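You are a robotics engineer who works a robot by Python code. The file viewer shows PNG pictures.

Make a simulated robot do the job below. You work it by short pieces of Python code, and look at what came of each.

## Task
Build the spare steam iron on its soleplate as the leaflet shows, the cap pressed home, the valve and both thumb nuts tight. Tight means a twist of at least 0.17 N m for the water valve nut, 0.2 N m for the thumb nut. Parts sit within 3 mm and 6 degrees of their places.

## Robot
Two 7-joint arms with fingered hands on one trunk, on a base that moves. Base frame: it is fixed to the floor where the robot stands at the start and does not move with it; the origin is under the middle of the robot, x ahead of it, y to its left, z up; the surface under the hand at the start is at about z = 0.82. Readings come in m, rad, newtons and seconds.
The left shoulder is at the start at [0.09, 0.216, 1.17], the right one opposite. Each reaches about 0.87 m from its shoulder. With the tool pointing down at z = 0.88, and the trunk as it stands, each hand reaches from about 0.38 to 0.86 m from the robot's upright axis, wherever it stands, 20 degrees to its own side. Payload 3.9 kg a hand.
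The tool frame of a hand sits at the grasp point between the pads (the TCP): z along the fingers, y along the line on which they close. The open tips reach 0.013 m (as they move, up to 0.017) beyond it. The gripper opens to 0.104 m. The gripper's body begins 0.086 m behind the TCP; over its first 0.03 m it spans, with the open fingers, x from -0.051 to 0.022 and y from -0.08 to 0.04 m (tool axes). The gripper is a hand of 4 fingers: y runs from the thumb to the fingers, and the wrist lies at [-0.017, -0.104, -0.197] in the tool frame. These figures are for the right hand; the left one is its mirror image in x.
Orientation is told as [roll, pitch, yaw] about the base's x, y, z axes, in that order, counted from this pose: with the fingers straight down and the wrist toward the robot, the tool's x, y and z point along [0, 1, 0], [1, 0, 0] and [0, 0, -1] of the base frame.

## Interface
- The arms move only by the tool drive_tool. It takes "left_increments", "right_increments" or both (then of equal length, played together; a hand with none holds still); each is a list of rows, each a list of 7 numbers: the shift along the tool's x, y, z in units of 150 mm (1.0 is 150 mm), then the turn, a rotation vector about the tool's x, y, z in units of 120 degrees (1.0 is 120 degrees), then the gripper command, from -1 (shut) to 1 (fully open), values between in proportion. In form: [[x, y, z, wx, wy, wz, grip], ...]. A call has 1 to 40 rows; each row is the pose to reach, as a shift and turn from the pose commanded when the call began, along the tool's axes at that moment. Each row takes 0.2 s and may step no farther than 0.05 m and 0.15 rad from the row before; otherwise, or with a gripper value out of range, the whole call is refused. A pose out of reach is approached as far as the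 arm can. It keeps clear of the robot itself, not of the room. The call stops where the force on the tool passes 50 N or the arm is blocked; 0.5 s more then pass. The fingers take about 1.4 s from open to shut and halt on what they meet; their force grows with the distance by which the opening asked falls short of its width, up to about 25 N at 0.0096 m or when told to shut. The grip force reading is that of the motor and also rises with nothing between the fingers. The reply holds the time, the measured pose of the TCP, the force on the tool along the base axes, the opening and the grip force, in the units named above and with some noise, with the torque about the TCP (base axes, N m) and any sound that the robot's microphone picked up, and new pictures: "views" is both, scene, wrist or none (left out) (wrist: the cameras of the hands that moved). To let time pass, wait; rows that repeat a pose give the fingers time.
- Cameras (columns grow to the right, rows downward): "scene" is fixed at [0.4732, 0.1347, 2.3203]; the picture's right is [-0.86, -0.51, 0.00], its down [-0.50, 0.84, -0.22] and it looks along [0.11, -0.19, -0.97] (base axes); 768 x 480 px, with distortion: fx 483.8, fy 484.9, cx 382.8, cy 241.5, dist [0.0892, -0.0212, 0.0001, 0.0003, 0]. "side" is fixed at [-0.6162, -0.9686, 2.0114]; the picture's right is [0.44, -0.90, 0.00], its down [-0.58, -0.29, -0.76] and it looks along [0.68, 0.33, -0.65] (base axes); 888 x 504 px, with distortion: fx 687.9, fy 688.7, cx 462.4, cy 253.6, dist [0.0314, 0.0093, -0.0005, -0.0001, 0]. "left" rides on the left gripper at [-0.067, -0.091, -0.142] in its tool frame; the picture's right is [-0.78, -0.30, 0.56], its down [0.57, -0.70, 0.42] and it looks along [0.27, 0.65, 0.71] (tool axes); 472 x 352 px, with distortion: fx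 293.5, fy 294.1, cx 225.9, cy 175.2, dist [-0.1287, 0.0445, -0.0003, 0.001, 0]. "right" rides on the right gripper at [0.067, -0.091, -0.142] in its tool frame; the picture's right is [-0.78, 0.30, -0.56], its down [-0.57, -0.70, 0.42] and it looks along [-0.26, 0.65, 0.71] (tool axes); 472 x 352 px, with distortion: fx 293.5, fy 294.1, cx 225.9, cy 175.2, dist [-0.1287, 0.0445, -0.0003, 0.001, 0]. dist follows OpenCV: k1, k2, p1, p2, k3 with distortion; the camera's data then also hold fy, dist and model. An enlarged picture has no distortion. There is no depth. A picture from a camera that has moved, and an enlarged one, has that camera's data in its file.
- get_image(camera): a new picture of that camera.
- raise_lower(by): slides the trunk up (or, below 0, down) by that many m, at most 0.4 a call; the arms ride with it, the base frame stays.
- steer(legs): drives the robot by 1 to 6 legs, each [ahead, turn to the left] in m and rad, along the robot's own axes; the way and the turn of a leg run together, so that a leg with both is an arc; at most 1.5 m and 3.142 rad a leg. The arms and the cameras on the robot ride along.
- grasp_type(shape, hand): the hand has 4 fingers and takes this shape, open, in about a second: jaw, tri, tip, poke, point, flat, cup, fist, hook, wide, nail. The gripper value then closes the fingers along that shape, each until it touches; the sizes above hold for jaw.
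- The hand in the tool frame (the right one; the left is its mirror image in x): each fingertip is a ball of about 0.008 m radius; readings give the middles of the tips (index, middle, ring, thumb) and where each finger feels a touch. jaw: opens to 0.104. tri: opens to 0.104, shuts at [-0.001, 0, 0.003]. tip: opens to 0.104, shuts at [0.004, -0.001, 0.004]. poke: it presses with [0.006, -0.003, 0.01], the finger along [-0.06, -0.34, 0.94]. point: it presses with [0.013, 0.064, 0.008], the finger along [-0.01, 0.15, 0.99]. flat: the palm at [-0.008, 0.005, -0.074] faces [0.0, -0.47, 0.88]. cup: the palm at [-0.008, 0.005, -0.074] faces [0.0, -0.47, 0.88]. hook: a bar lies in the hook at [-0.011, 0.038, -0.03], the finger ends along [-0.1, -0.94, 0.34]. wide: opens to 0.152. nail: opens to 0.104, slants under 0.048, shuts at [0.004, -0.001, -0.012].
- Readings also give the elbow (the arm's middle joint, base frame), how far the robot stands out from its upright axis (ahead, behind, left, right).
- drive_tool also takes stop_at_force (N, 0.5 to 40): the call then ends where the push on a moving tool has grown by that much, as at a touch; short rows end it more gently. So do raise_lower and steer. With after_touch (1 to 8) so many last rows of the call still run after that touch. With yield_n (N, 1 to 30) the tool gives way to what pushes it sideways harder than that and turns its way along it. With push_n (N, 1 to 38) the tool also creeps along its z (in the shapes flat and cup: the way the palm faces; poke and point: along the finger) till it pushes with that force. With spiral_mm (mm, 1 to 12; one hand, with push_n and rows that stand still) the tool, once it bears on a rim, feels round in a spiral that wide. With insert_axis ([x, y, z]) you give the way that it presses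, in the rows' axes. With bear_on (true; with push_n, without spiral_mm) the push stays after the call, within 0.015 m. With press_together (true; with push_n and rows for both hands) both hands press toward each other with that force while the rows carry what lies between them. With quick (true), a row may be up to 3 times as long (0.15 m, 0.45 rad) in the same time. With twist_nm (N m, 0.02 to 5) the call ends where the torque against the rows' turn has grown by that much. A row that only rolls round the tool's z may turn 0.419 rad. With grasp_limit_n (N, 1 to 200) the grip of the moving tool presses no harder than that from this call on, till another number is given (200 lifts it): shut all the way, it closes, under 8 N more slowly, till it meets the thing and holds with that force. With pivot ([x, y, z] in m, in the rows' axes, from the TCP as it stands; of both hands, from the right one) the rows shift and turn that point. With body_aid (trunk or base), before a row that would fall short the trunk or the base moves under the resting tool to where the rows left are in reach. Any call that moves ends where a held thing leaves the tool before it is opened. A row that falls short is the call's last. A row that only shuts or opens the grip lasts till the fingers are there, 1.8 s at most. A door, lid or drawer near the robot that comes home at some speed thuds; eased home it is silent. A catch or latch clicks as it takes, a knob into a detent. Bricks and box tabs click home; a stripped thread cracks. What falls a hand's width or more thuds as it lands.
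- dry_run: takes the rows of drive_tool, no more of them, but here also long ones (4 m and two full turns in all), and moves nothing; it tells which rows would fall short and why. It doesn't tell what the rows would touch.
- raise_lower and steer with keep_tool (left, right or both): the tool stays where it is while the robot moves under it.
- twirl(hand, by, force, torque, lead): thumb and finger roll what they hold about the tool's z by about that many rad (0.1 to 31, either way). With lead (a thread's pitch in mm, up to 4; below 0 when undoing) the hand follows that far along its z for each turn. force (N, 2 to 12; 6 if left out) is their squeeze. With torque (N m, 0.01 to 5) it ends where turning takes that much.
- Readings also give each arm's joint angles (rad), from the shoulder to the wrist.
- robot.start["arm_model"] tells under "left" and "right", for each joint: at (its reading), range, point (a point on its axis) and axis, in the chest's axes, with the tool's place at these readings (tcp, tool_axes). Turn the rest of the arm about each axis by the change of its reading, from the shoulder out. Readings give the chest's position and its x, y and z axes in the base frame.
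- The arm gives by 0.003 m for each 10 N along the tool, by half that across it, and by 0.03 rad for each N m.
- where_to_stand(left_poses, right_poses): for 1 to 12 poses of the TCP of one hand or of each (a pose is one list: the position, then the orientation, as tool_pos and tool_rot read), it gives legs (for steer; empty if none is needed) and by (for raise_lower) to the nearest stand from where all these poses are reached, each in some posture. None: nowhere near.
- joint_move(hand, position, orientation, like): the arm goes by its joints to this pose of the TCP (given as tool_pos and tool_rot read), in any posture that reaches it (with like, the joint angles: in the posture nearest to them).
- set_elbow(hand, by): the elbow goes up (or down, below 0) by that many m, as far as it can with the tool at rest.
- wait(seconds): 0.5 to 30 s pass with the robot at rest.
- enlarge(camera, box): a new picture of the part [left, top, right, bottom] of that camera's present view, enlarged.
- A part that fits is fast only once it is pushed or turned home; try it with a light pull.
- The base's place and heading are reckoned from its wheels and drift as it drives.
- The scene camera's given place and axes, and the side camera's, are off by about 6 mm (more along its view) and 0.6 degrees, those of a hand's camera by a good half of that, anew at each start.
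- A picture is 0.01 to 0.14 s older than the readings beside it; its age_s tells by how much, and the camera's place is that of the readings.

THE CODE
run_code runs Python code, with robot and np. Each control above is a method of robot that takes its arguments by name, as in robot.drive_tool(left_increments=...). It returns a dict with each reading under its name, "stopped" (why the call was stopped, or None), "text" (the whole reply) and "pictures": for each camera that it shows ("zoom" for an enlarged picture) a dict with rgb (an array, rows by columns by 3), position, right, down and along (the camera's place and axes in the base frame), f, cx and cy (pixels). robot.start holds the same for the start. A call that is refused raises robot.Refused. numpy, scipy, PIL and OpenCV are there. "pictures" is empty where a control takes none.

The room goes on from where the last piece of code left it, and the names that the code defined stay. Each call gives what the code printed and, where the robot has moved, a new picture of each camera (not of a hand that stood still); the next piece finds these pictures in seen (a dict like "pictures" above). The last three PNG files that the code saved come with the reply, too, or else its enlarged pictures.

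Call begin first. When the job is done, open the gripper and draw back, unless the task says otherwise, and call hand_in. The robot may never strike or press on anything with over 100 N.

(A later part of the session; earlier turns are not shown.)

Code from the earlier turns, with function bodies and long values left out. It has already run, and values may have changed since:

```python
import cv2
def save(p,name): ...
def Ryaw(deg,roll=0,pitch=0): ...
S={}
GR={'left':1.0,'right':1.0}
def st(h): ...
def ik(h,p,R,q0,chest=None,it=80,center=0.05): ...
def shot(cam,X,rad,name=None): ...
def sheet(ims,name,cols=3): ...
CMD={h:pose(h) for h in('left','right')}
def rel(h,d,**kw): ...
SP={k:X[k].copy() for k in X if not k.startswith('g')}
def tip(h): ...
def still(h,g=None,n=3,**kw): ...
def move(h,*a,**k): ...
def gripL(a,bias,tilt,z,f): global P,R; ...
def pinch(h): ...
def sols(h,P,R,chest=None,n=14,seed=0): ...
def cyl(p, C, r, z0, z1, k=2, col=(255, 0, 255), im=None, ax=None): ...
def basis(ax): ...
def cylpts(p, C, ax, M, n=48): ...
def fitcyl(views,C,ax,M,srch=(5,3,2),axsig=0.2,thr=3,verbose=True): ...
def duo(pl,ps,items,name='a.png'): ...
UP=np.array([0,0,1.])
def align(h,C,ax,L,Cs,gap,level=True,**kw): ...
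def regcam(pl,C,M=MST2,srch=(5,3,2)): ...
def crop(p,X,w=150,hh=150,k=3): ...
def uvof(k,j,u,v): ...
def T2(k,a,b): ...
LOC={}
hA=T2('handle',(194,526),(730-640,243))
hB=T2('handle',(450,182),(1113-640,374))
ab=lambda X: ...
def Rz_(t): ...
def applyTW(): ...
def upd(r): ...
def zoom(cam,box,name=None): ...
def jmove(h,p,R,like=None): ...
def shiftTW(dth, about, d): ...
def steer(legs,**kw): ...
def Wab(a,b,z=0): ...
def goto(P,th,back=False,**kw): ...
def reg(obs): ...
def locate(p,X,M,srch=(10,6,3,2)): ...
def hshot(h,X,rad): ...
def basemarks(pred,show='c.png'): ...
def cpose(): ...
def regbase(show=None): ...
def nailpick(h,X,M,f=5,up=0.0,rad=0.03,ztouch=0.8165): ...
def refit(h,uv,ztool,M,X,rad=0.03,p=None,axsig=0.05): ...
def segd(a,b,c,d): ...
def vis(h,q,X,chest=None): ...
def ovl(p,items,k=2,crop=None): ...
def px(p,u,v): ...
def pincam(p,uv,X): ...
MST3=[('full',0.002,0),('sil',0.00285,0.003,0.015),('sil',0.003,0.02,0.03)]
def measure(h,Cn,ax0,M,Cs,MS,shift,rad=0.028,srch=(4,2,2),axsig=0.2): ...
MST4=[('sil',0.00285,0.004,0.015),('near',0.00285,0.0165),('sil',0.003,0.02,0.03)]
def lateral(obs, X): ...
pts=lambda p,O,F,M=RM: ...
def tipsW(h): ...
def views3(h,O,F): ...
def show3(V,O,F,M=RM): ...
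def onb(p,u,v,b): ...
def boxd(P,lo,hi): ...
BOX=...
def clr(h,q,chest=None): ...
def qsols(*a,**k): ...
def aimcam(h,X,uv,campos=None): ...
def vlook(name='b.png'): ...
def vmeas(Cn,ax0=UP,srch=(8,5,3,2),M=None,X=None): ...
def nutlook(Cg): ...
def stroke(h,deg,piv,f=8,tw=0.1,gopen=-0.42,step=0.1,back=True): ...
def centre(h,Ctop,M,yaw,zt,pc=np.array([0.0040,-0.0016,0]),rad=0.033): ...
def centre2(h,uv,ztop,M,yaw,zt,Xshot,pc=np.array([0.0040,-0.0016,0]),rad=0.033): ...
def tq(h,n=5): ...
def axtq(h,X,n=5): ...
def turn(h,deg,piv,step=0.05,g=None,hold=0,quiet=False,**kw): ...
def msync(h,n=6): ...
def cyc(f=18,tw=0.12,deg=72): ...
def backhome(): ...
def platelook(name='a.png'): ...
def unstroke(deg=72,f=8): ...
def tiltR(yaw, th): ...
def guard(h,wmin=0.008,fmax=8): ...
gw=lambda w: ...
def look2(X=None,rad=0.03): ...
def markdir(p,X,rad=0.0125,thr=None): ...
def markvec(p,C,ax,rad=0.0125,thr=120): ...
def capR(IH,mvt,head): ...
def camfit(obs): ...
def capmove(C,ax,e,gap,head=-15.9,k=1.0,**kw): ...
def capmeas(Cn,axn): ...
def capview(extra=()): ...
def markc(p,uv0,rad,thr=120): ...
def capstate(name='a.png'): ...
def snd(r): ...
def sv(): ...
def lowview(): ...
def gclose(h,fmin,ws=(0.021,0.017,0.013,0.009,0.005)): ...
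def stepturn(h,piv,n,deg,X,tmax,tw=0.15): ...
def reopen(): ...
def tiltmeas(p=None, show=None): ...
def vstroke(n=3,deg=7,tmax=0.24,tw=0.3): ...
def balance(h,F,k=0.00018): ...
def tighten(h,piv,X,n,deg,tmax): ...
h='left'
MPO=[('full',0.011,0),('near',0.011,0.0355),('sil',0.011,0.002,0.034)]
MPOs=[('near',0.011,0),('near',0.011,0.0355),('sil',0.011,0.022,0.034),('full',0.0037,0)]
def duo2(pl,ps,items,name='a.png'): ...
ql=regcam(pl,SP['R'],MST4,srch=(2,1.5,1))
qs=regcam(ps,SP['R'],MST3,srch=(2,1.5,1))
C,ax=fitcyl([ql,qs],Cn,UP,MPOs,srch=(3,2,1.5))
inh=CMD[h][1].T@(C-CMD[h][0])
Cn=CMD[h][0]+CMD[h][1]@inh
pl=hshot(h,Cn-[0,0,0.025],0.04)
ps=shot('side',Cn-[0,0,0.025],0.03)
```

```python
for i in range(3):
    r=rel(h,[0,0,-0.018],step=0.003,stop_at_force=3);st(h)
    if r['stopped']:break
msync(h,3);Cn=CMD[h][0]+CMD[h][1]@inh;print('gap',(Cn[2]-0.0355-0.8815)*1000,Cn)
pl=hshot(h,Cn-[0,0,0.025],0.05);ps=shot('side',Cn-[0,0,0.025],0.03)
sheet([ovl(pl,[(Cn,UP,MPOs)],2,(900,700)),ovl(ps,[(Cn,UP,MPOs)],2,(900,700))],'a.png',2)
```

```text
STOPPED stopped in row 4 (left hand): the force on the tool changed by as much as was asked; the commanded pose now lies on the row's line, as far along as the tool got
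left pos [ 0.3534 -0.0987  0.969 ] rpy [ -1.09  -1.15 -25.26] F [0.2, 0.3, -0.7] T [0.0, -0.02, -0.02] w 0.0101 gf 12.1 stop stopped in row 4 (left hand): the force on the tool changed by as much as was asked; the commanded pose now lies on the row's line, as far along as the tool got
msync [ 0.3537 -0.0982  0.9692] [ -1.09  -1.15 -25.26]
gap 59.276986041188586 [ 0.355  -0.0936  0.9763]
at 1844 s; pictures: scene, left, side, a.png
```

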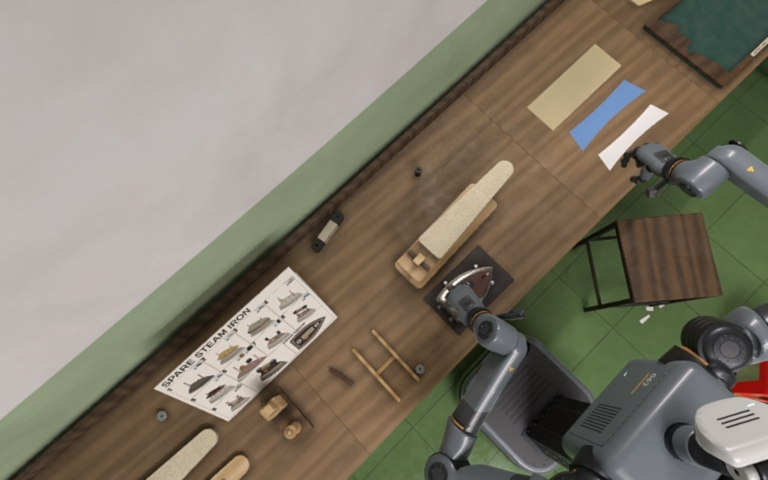

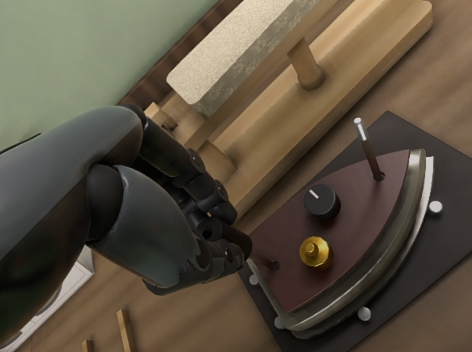

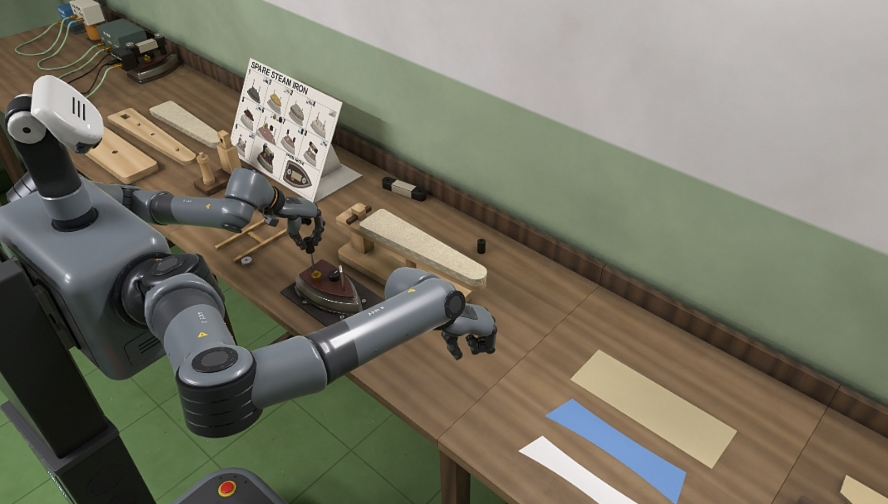

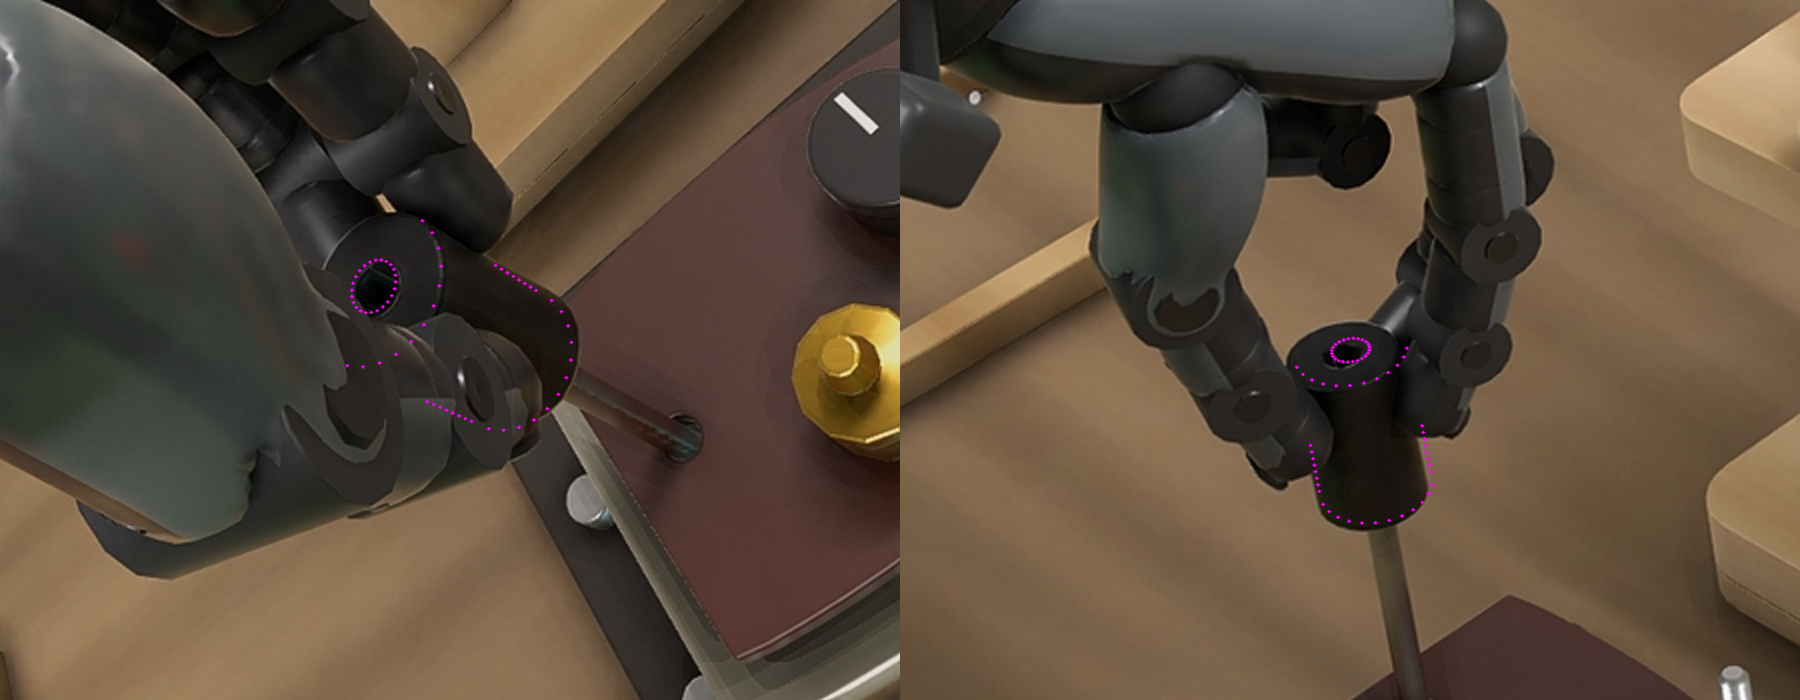

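```python
MSH=[('sil',0.003,0.032,0.06)]
MSHl=[('sil',0.003,0.04,0.068)]
pl=hshot(h,Cn-[0,0,0.035],0.04)
ql=regcam(pl,SP['R'],MSHl,srch=(2,1.5,1));qs=regcam(ps,SP['R'],MSH,srch=(2,1.5,1))
C,ax=fitcyl([ql,qs],Cn,UP,MPOs,srch=(3,2,1.5))
print('bottom - stud',((C-ax*0.0355-SP['R'])*1000).round(2),'in tool',(CMD[h][1].T@(C-CMD[h][0])*1000).round(2))
sheet([ovl(ql,[(C,ax,MPOs),(SP['R'],UP,MSHl)],2.5,(900,700)),ovl(qs,[(C,ax,MPOs),(SP['R']-[0,0,0.04],UP,[('sil',0.003,-0.008,0.02)])],3.5,(900,700))],'a.png',2)
```

```text
cam shift [-1.24  0.53 -0.87]
cam shift [-5.69 -5.43 -9.72]
fit C [ 0.3543 -0.0934  0.9749] tilt xy deg [1.9 1.1] med res px 0.54
bottom - stud [ -1.3   -0.15 -18.82] in tool [ 4.53 -1.42 -5.8 ]
at 1844 s; pictures: a.png
```

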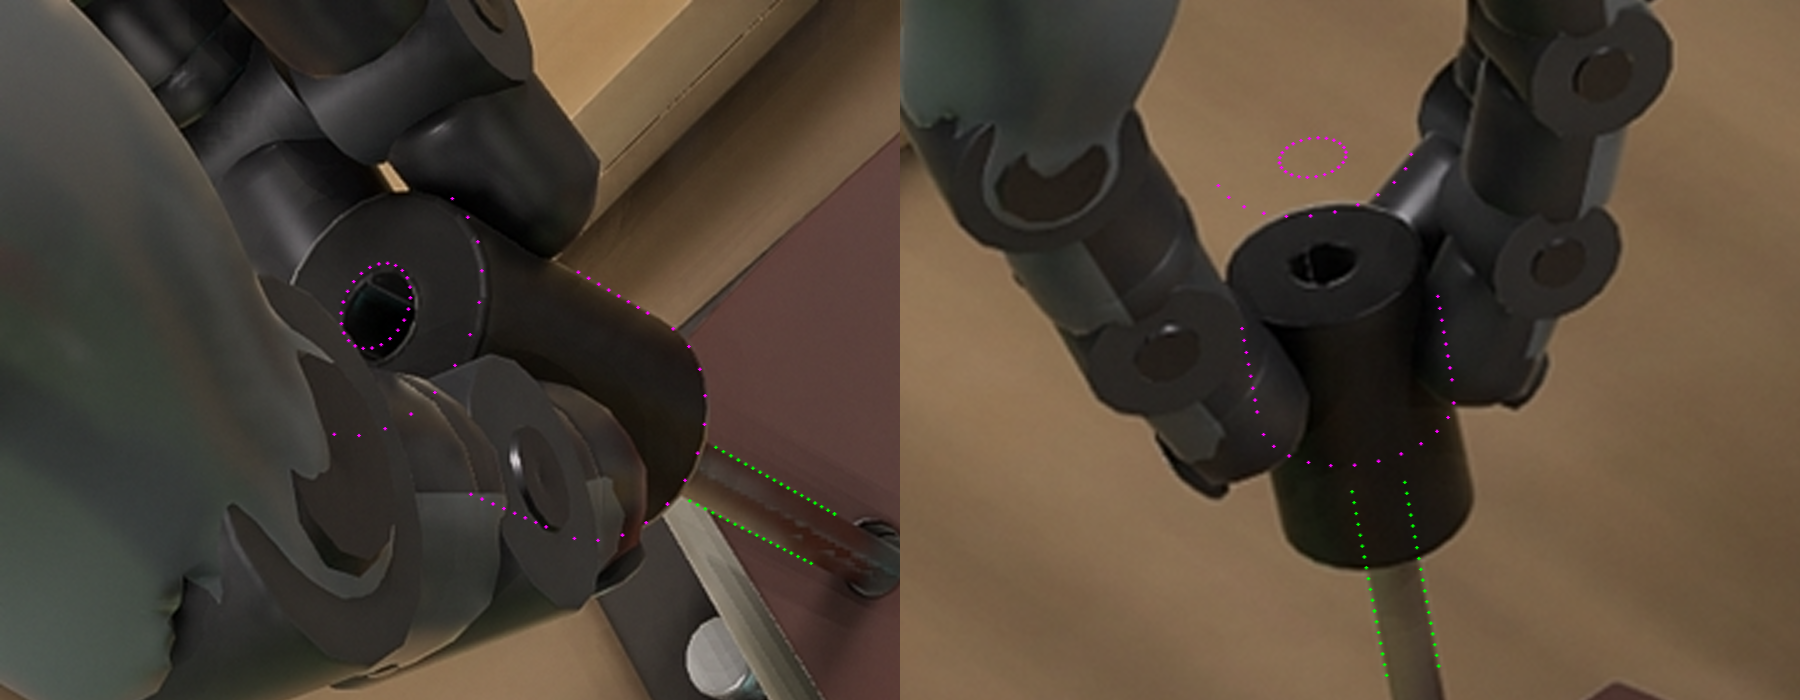

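```python
rel(h,[0.0009,-0.0002,0.002],step=0.002);st(h)
for i in range(3):
    r=rel(h,[0,0,-0.018],step=0.002,stop_at_force=3);st(h)
    if r['stopped']:break
msync(h,3);Cn=CMD[h][0]+CMD[h][1]@inh;print('gap',(Cn[2]-0.0355-0.8815)*1000,Cn)
pl=hshot(h,Cn-[0,0,0.025],0.05);ps=shot('side',Cn-[0,0,0.025],0.03)
sheet([ovl(pl,[(Cn,UP,MPOs)],2,(900,700)),ovl(ps,[(Cn,UP,MPOs)],2,(900,700))],'a.png',2)
```

```text
left pos [ 0.3529 -0.0981  0.9708] rpy [ -1.09  -1.15 -25.26] F [0.2, -0.9, -0.2] T [0.0, 0.02, 0.0] w 0.0101 gf 12.4 stop None
left pos [ 0.3552 -0.0989  0.9526] rpy [ -1.09  -1.15 -25.26] F [-0.6, -1.0, -0.9] T [0.01, -0.01, -0.05] w 0.009 gf 11.6 stop None
left pos [ 0.3553 -0.0982  0.934 ] rpy [ -1.09  -1.15 -25.26] F [0.1, 0.0, 0.1] T [-0.01, 0.01, -0.04] w 0.009 gf 12.3 stop None
left pos [ 0.3555 -0.0985  0.9171] rpy [ -1.09  -1.15 -25.26] F [0.2, 0.4, 0.8] T [-0.02, 0.03, 0.03] w 0.0089 gf 12.1 stop None
msync [ 0.3555 -0.0985  0.9172] [ -1.09  -1.15 -25.26]
gap 7.243652707855319 [ 0.3567 -0.0938  0.9242]
at 1853 s; pictures: scene, left, side, a.png
```

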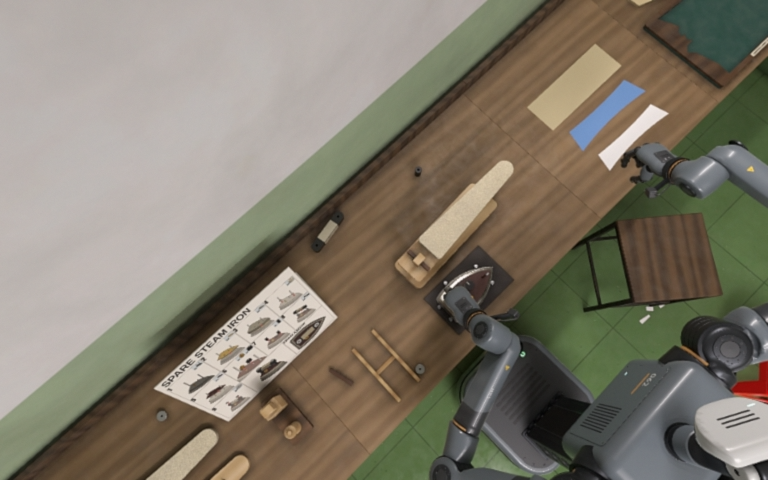

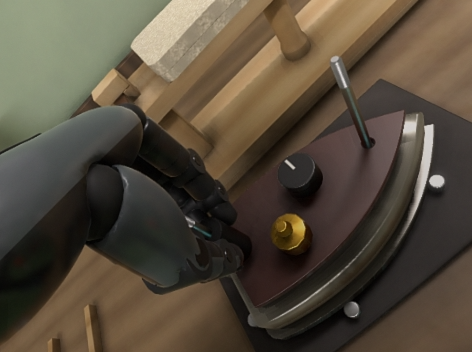

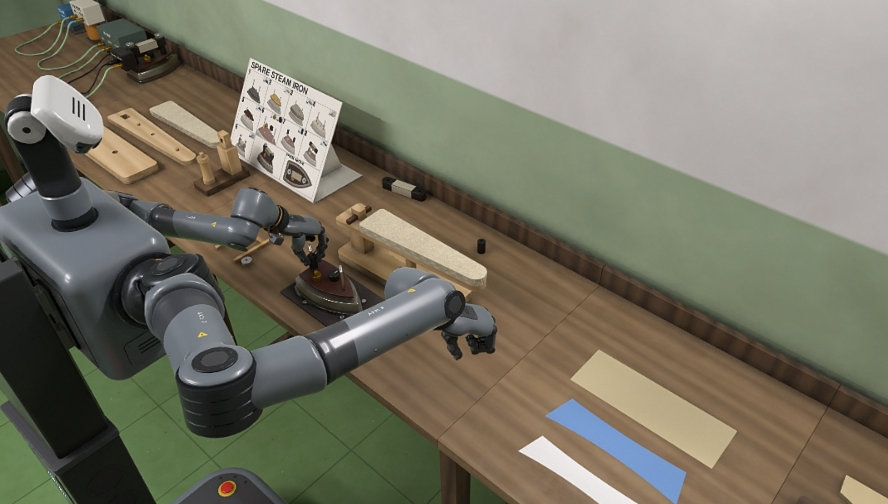

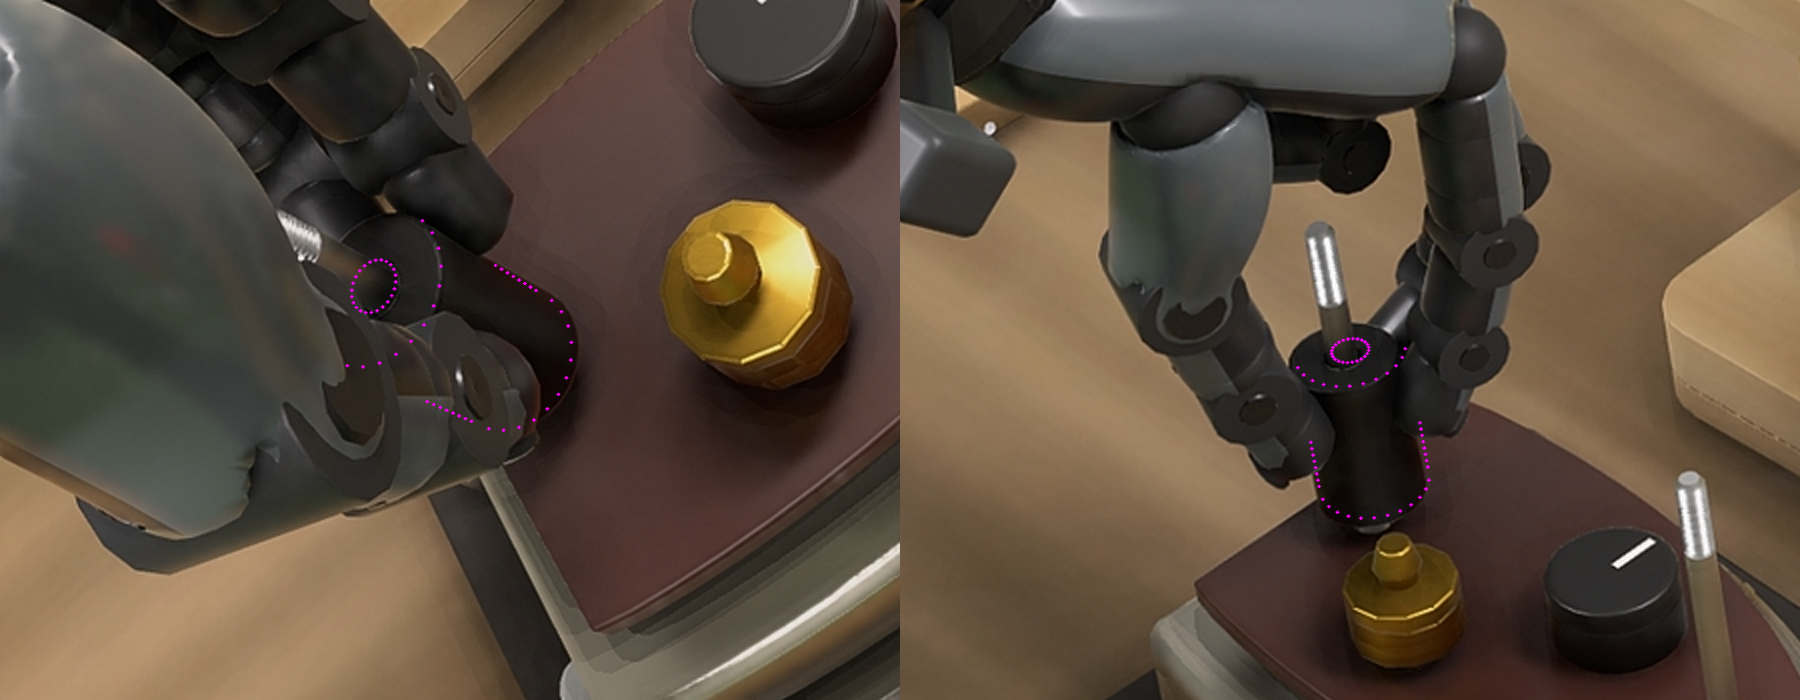

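```python
r=rel(h,[0,0,-0.012],step=0.0015,stop_at_force=3);st(h)
Cn=CMD[h][0]+CMD[h][1]@inh;print('gap',(Cn[2]-0.0355-0.8815)*1000,Cn)
assert r['stopped']
still(h,g=gw(0.024),n=4);still(h,g=gw(0.034),n=3);st(h);tip(h)
rel(h,[0,0,0.10],step=0.01,stop_at_force=5);msync(h,3)
Xp=np.r_[SP['R'][:2],0.917]
pl=hshot(h,Xp,0.06);ps=shot('side',Xp,0.03)
sheet([ovl(pl,[(Xp,UP,MPOs)],2,(900,700)),ovl(ps,[(Xp,UP,MPOs)],2,(900,700))],'a.png',2)
```

```text
STOPPED stopped in row 7 (left hand): the force on the tool changed by as much as was asked; the commanded pose now lies on the row's line, as far along as the tool got
left pos [ 0.354  -0.0971  0.9115] rpy [ -1.09  -1.15 -25.26] F [0.4, -0.2, 1.0] T [0.04, 0.01, 0.02] w 0.0097 gf 11.8 stop stopped in row 7 (left hand): the force on the tool changed by as much as was asked; the commanded pose now lies on the row's line, as far along as the tool got
gap 1.5769860411886105 [ 0.3552 -0.0924  0.9186]
left pos [ 0.3551 -0.0964  0.9121] rpy [ -1.09  -1.15 -25.26] F [-0.1, -0.5, -0.3] T [0.0, 0.0, -0.01] w 0.0296 gf 0.0 stop None
 tips [[-0.0093, 0.0248, 0.0038], [0.0117, 0.025, 0.0043], [0.0303, -0.0069, -0.0541], [0.0002, -0.0265, 0.0032]] touch None
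msync [ 0.3546 -0.098   1.0091] [ -1.09  -1.15 -25.26]
at 1868 s; pictures: scene, left, side, a.png
```

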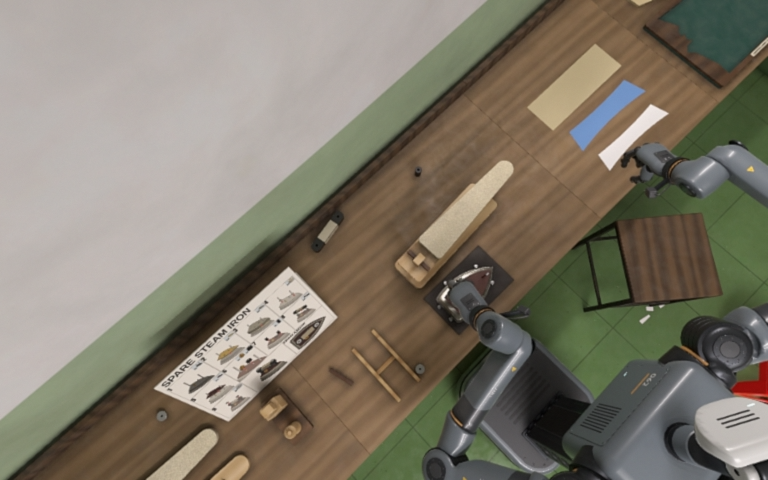

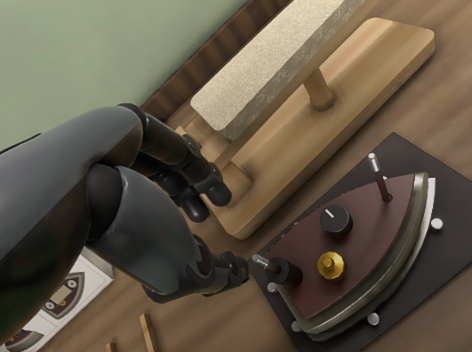

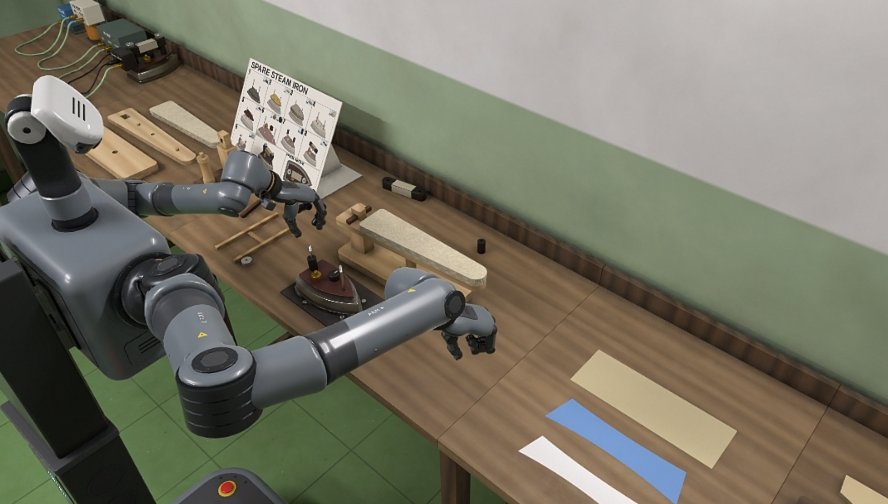

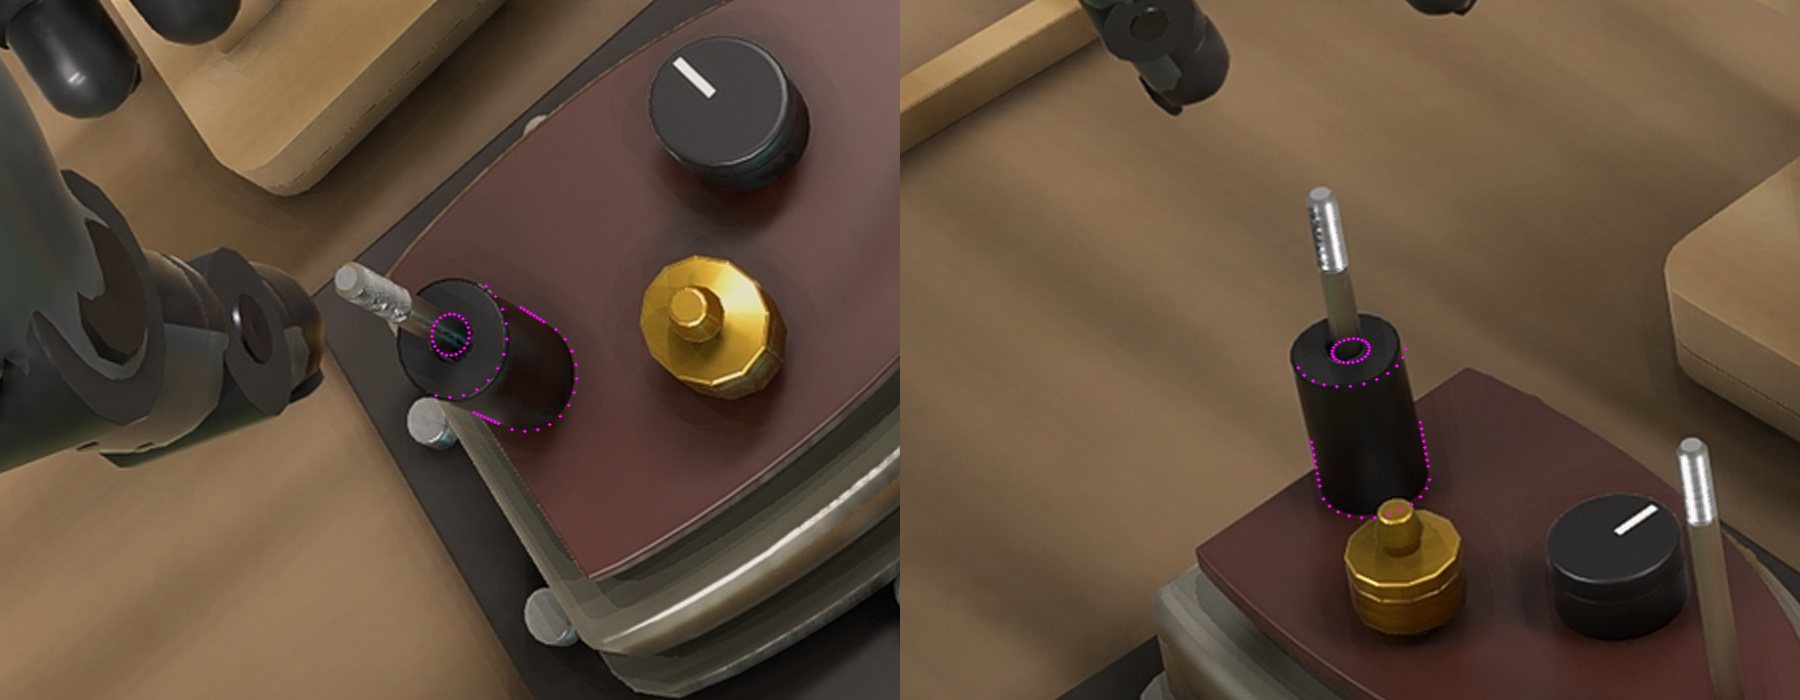

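```python
print(BOX);print(ab(LOC['post1']),ab(hA),ab(hB))
print(S['left_joint angles'],S['right_joint angles'],S['chest position'],S['robot x, y, heading'],S['trunk travel left (down, up)'])
```

```text
{'board': ([-0.05, 0.116, 0.8], [0.39, 0.22, 0.975]), 'studs': ([0, -0.003, 0.8], [0.112, 0.003, 0.96]), 'table': ([-2, -0.128, 0.7], [2, 0.5, 0.821]), 'leaflet': ([-0.77, 0.24, 0.8], [-0.285, 0.45, 1.11])}
[0.2213 0.3774] [-0.1772  0.4214] [-0.0673  0.4435]
[0.632, 0.672, -0.852, 2.257, 0.401, -1.616, 1.065] [1.623, 2.313, -1.84, 1.962, -1.721, 0.827, -2.543] [np.float64(-0.13899), np.float64(-0.00403), np.float64(1.2412)] [np.float64(-0.13835743550526328), np.float64(-0.006119952284232991), np.float64(-0.2579395463915098)] [-0.694, 0.246]
at 1868 s; pictures: none, as the robot has not moved
```

```python
h='left';move(h,[0.40,0.08,1.07],Ryaw(-10),via=[([0.355,-0.09,1.06],Ryaw(-25))],check=True);st(h)
BOX['rail']=([-2,0.474,0.8],[2,0.6,0.88]);BOX['wall']=([-2,0.50,0.8],[2,0.6,2])
cp,cR=np.array(S['chest position']),np.array(S['chest axes']).T
chF=(cp+0.2*cR[:,0],cR)
P1=LOC['post1']
for yaw in(-45,-30,-15,0,15):
    q,e,m=ik('right',P1-[0,0,0.007],Ryaw(yaw),S['right_joint angles'],chF);print('R',yaw,q.round(2),round(e,4),round(m,2),clr('right',q,chF))
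HC=(hA+hB)/2
for yaw in(-4,):
  for q,m,el in qsols('left',HC-[0,0,0.01],Ryaw(yaw),chF):print('L',yaw,q.round(2),round(m,2),el.round(2),clr('left',q,chF))
```

```text
left pos [0.4008 0.0778 1.0726] rpy [  0.11   0.23 -10.08] F [-0.5, -0.3, -0.9] T [0.01, 0.01, -0.01] w 0.0296 gf 0.1 stop None
R -45 [ 1.4   0.76 -1.76  1.18 -2.11  0.95 -1.56] 0.0 0.75 {'board': 0.037, 'studs': 0.242, 'table': 0.135, 'leaflet': 0.374, 'rail': 0.153, 'wall': 0.128}
R -30 [ 1.35  0.85 -1.71  1.23 -2.13  0.78 -1.81] 0.0 0.73 {'board': 0.033, 'studs': 0.244, 'table': 0.135, 'leaflet': 0.39, 'rail': 0.163, 'wall': 0.135}
R -15 [ 1.31  0.9  -1.69  1.23 -2.02  0.6  -2.17] 0.0 0.83 {'board': 0.035, 'studs': 0.255, 'table': 0.135, 'leaflet': 0.411, 'rail': 0.161, 'wall': 0.136}
R 0 [ 1.21  0.94 -1.58  1.17 -1.73  0.48 -2.75] 0.0 0.25 {'board': 0.026, 'studs': 0.25, 'table': 0.135, 'leaflet': 0.437, 'rail': 0.156, 'wall': 0.136}
R 15 [ 0.94  0.89 -1.17  1.07 -1.56  0.6  -3.  ] 0.1301 0.0 {'board': 0.05, 'studs': 0.277, 'table': 0.137, 'leaflet': 0.45, 'rail': 0.146, 'wall': 0.127}
L -4 [ 0.82  0.42 -0.88  1.05  0.36 -1.    1.02] 0.82 [0.43 0.14 1.08] {'board': 0.025, 'studs': 0.195, 'table': 0.121, 'leaflet': 0.1, 'rail': 0.112, 'wall': 0.095}
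L -4 [ 1.33  0.59 -1.7   0.79 -1.9   0.66 -2.16] 0.75 [0.48 0.13 1.2 ] {'board': 0.083, 'studs': 0.286, 'table': 0.121, 'leaflet': 0.031, 'rail': 0.112, 'wall': 0.09}
L -4 [ 0.71  0.17 -0.43  0.97  0.04 -1.04  0.74] 0.57 [0.39 0.1  1.04] {'board': 0.013, 'studs': 0.14, 'table': 0.121, 'leaflet': 0.113, 'rail': 0.112, 'wall': 0.095}
at 1870 s; pictures: scene, left, side
```

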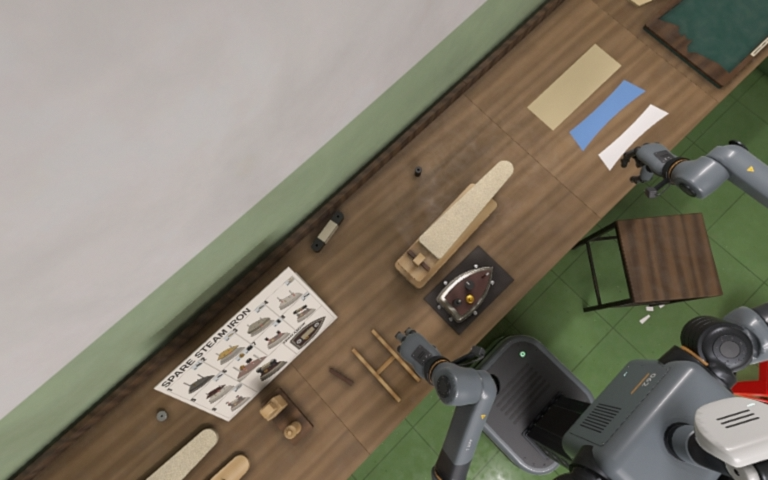

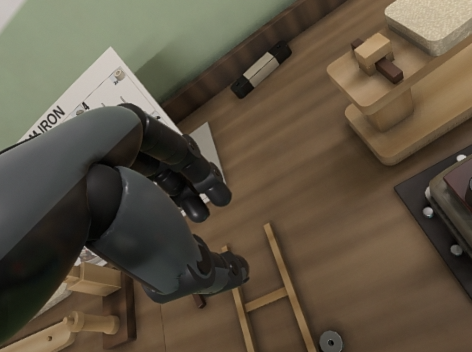

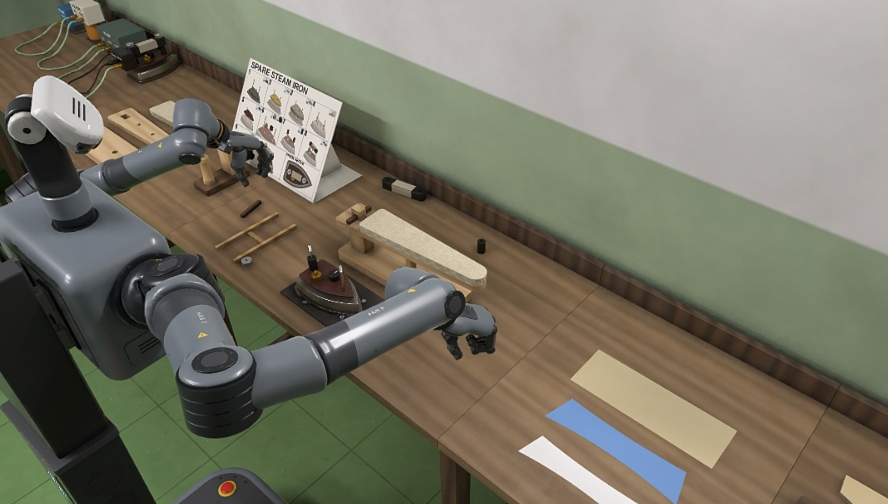

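```python
h='right';upd(robot.grasp_type(shape='tri',hand=h));GR[h]=1;msync(h,2)
move(h,[0.33,-0.40,1.09],Ryaw(-40),g=-0.2,check=True);st(h);print(S['right_joint angles'],clr(h,S['right_joint angles']))
steer([[0.2,0]])
print(cpose());st('left');st('right')
p=shot('scene',Wab(-0.53,0.3,0.95),0.17);
im=cv2.resize(p['rgb'],None,fx=2,fy=2,interpolation=cv2.INTER_CUBIC);M=cv2.getRotationMatrix2D((im.shape[1]/2,im.shape[0]/2),-43,1);save(cv2.warpAffine(im,M,im.shape[1::-1]),'a.png')
```

```text
msync [ 0.1404 -0.6173  1.0589] [  0.17   0.11 -45.03]
right pos [ 0.3311 -0.4007  1.0894] rpy [ -0.11   0.23 -40.28] F [-0.2, 1.5, 0.1] T [-0.03, 0.03, 0.01] w 0.0414 gf 0.1 stop None
[1.745, 1.545, -1.656, 1.937, -1.88, 1.201, -1.85] {'board': 0.249, 'studs': 0.259, 'table': 0.375, 'leaflet': 0.526, 'rail': 0.556, 'wall': 0.454}
base ab [ 0.0467 -0.299 ] heading -14.66
[ 0.0548 -0.0553 -0.2548]
left pos [0.5946 0.0272 1.0723] rpy [  0.11  -0.11 -10.2 ] F [-0.8, -0.3, 0.9] T [0.0, -0.04, -0.02] w 0.0296 gf 0.0 stop None
right pos [ 0.5258 -0.4542  1.0897] rpy [  0.17   0.06 -40.22] F [-0.6, -0.1, -0.3] T [0.0, -0.01, -0.01] w 0.0413 gf 0.1 stop None
at 1876 s; pictures: scene, right, left, side, a.png
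```

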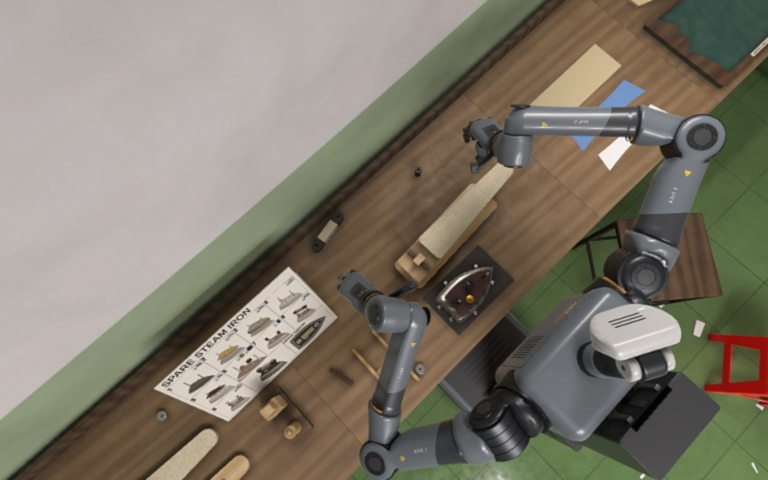

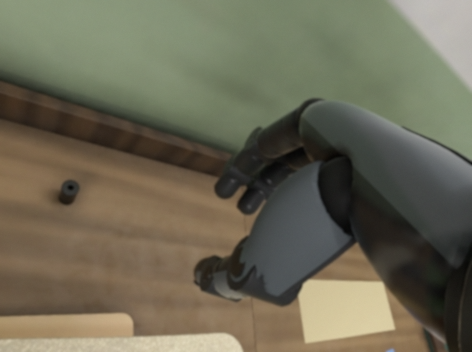

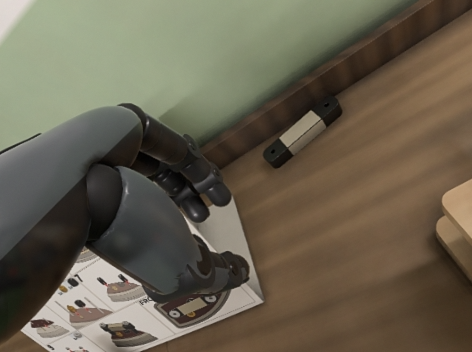

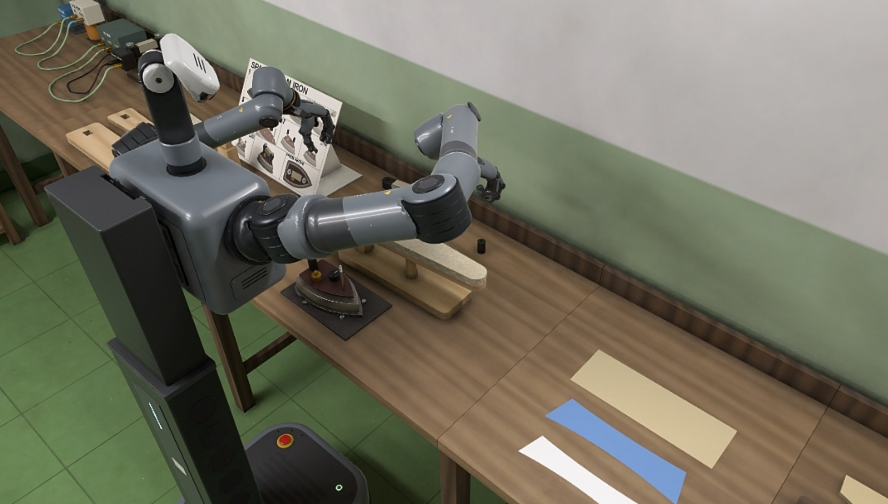

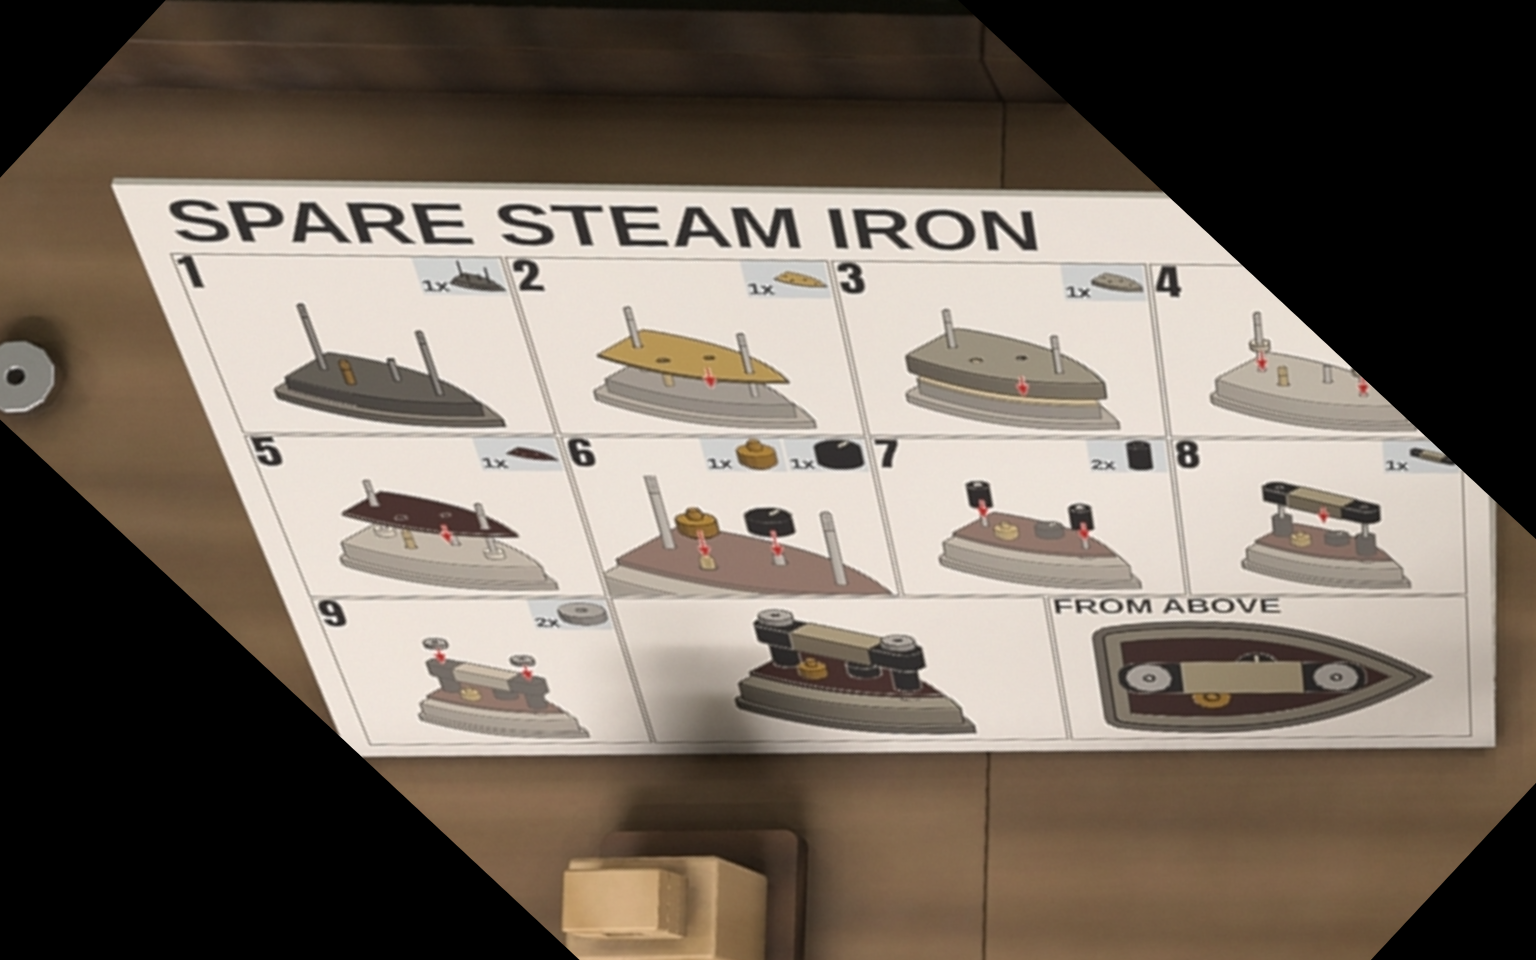

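```python
h='right';R=Ryaw(-35);offR=np.array([-0.002,-0.002,0])
move(h,np.r_[P1[:2],1.0]-R@offR,R,via=[(np.r_[P1[:2],1.08]-R@offR,R)],check=True);print(clr(h,S['right_joint angles']))
move(h,np.r_[P1[:2],0.93]-R@offR,R,step=0.02,check=True);msync(h,4);print(S['right_joint angles'],clr(h,S['right_joint angles']))
p=hshot(h,P1,0.05);X=locate(p,P1,MPO,srch=(6,4,3,2));print(X,(X-P1)*1000)
save(ovl(p,[(X,UP,MPO)],2),'a.png')
```

```text
{'board': 0.153, 'studs': 0.317, 'table': 0.288, 'leaflet': 0.381, 'rail': 0.276, 'wall': 0.137}
msync [ 0.6604 -0.4059  0.9312] [ -0.06  -0.23 -34.95]
[1.503, 0.939, -1.705, 1.356, -2.033, 0.941, -1.789] {'board': 0.093, 'studs': 0.275, 'table': 0.218, 'leaflet': 0.379, 'rail': 0.22, 'wall': 0.135}
[ 0.6556 -0.4107  0.8562] [-2.9369 -2.2364  0.    ]
at 1880 s; pictures: scene, right, side, a.png
```

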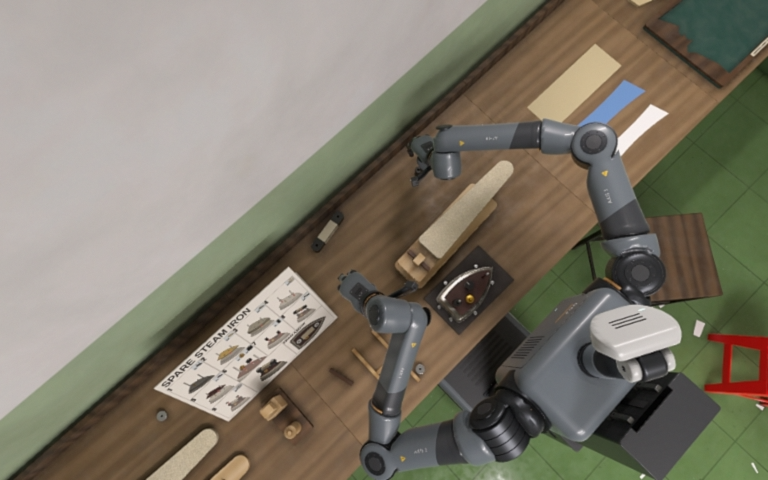

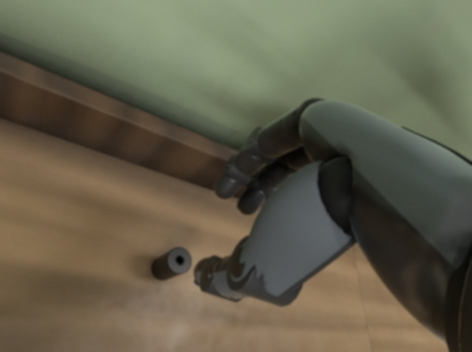

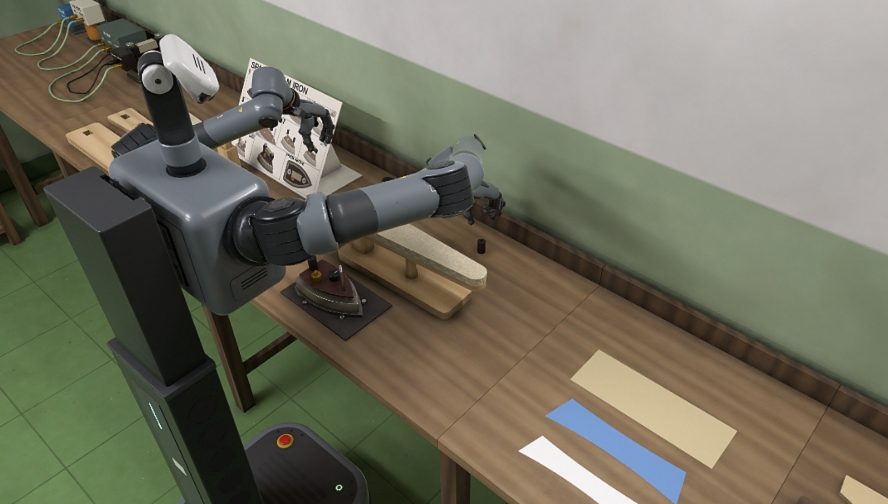

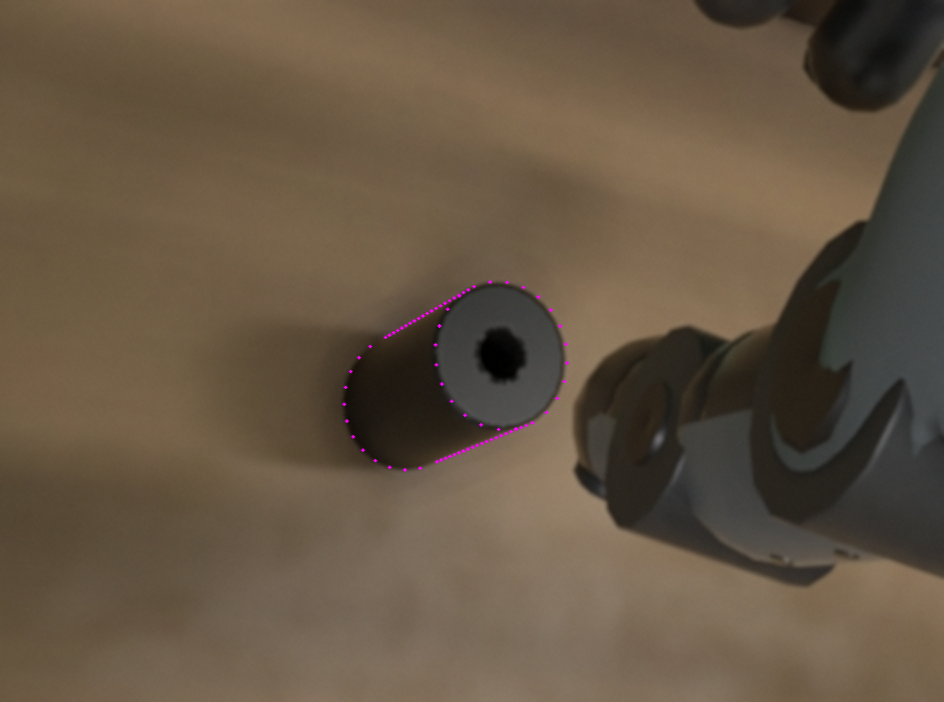

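```python
offR=np.array([-0.002,-0.001,0])
move(h,np.r_[X[:2],0.88]-R@offR,R,step=0.015,stop_at_force=5);msync(h,4);print(clr(h,S['right_joint angles']))
p=hshot(h,X,0.04);X2=locate(p,X,MPO,srch=(4,3,2));print(X2,(X2-X)*1000)
move(h,np.r_[X2[:2],0.849]-R@offR,R,step=0.008,stop_at_force=4);msync(h,5);print(clr(h,S['right_joint angles']))
p=hshot(h,X2,0.04);X3=locate(p,X2,MPO,srch=(3,2,2));print(X3,'in tool',(CMD[h][1].T@(X3-CMD[h][0])*1000).round(2));tip(h)
save(ovl(p,[(X3,UP,MPO)],2),'a.png')
```

```text
msync [ 0.6572 -0.4104  0.8786] [  0.    0.4 -35. ]
{'board': 0.056, 'studs': 0.253, 'table': 0.165, 'leaflet': 0.384, 'rail': 0.182, 'wall': 0.134}
[ 0.6554 -0.4117  0.8562] [-0.2299 -1.0133  0.    ]
msync [ 0.6589 -0.4098  0.8487] [ -0.11   0.07 -34.89]
{'board': 0.034, 'studs': 0.243, 'table': 0.135, 'leaflet': 0.384, 'rail': 0.163, 'wall': 0.133}
[ 0.6559 -0.4108  0.8562] in tool [-2.51 -1.92 -7.58]
 tips [[0.0089, 0.0283, 0.0044], [-0.0109, 0.0288, 0.0038], [-0.0298, -0.0062, -0.054], [-0.0001, -0.0299, 0.003]] touch None
at 1887 s; pictures: scene, right, side, a.png
```

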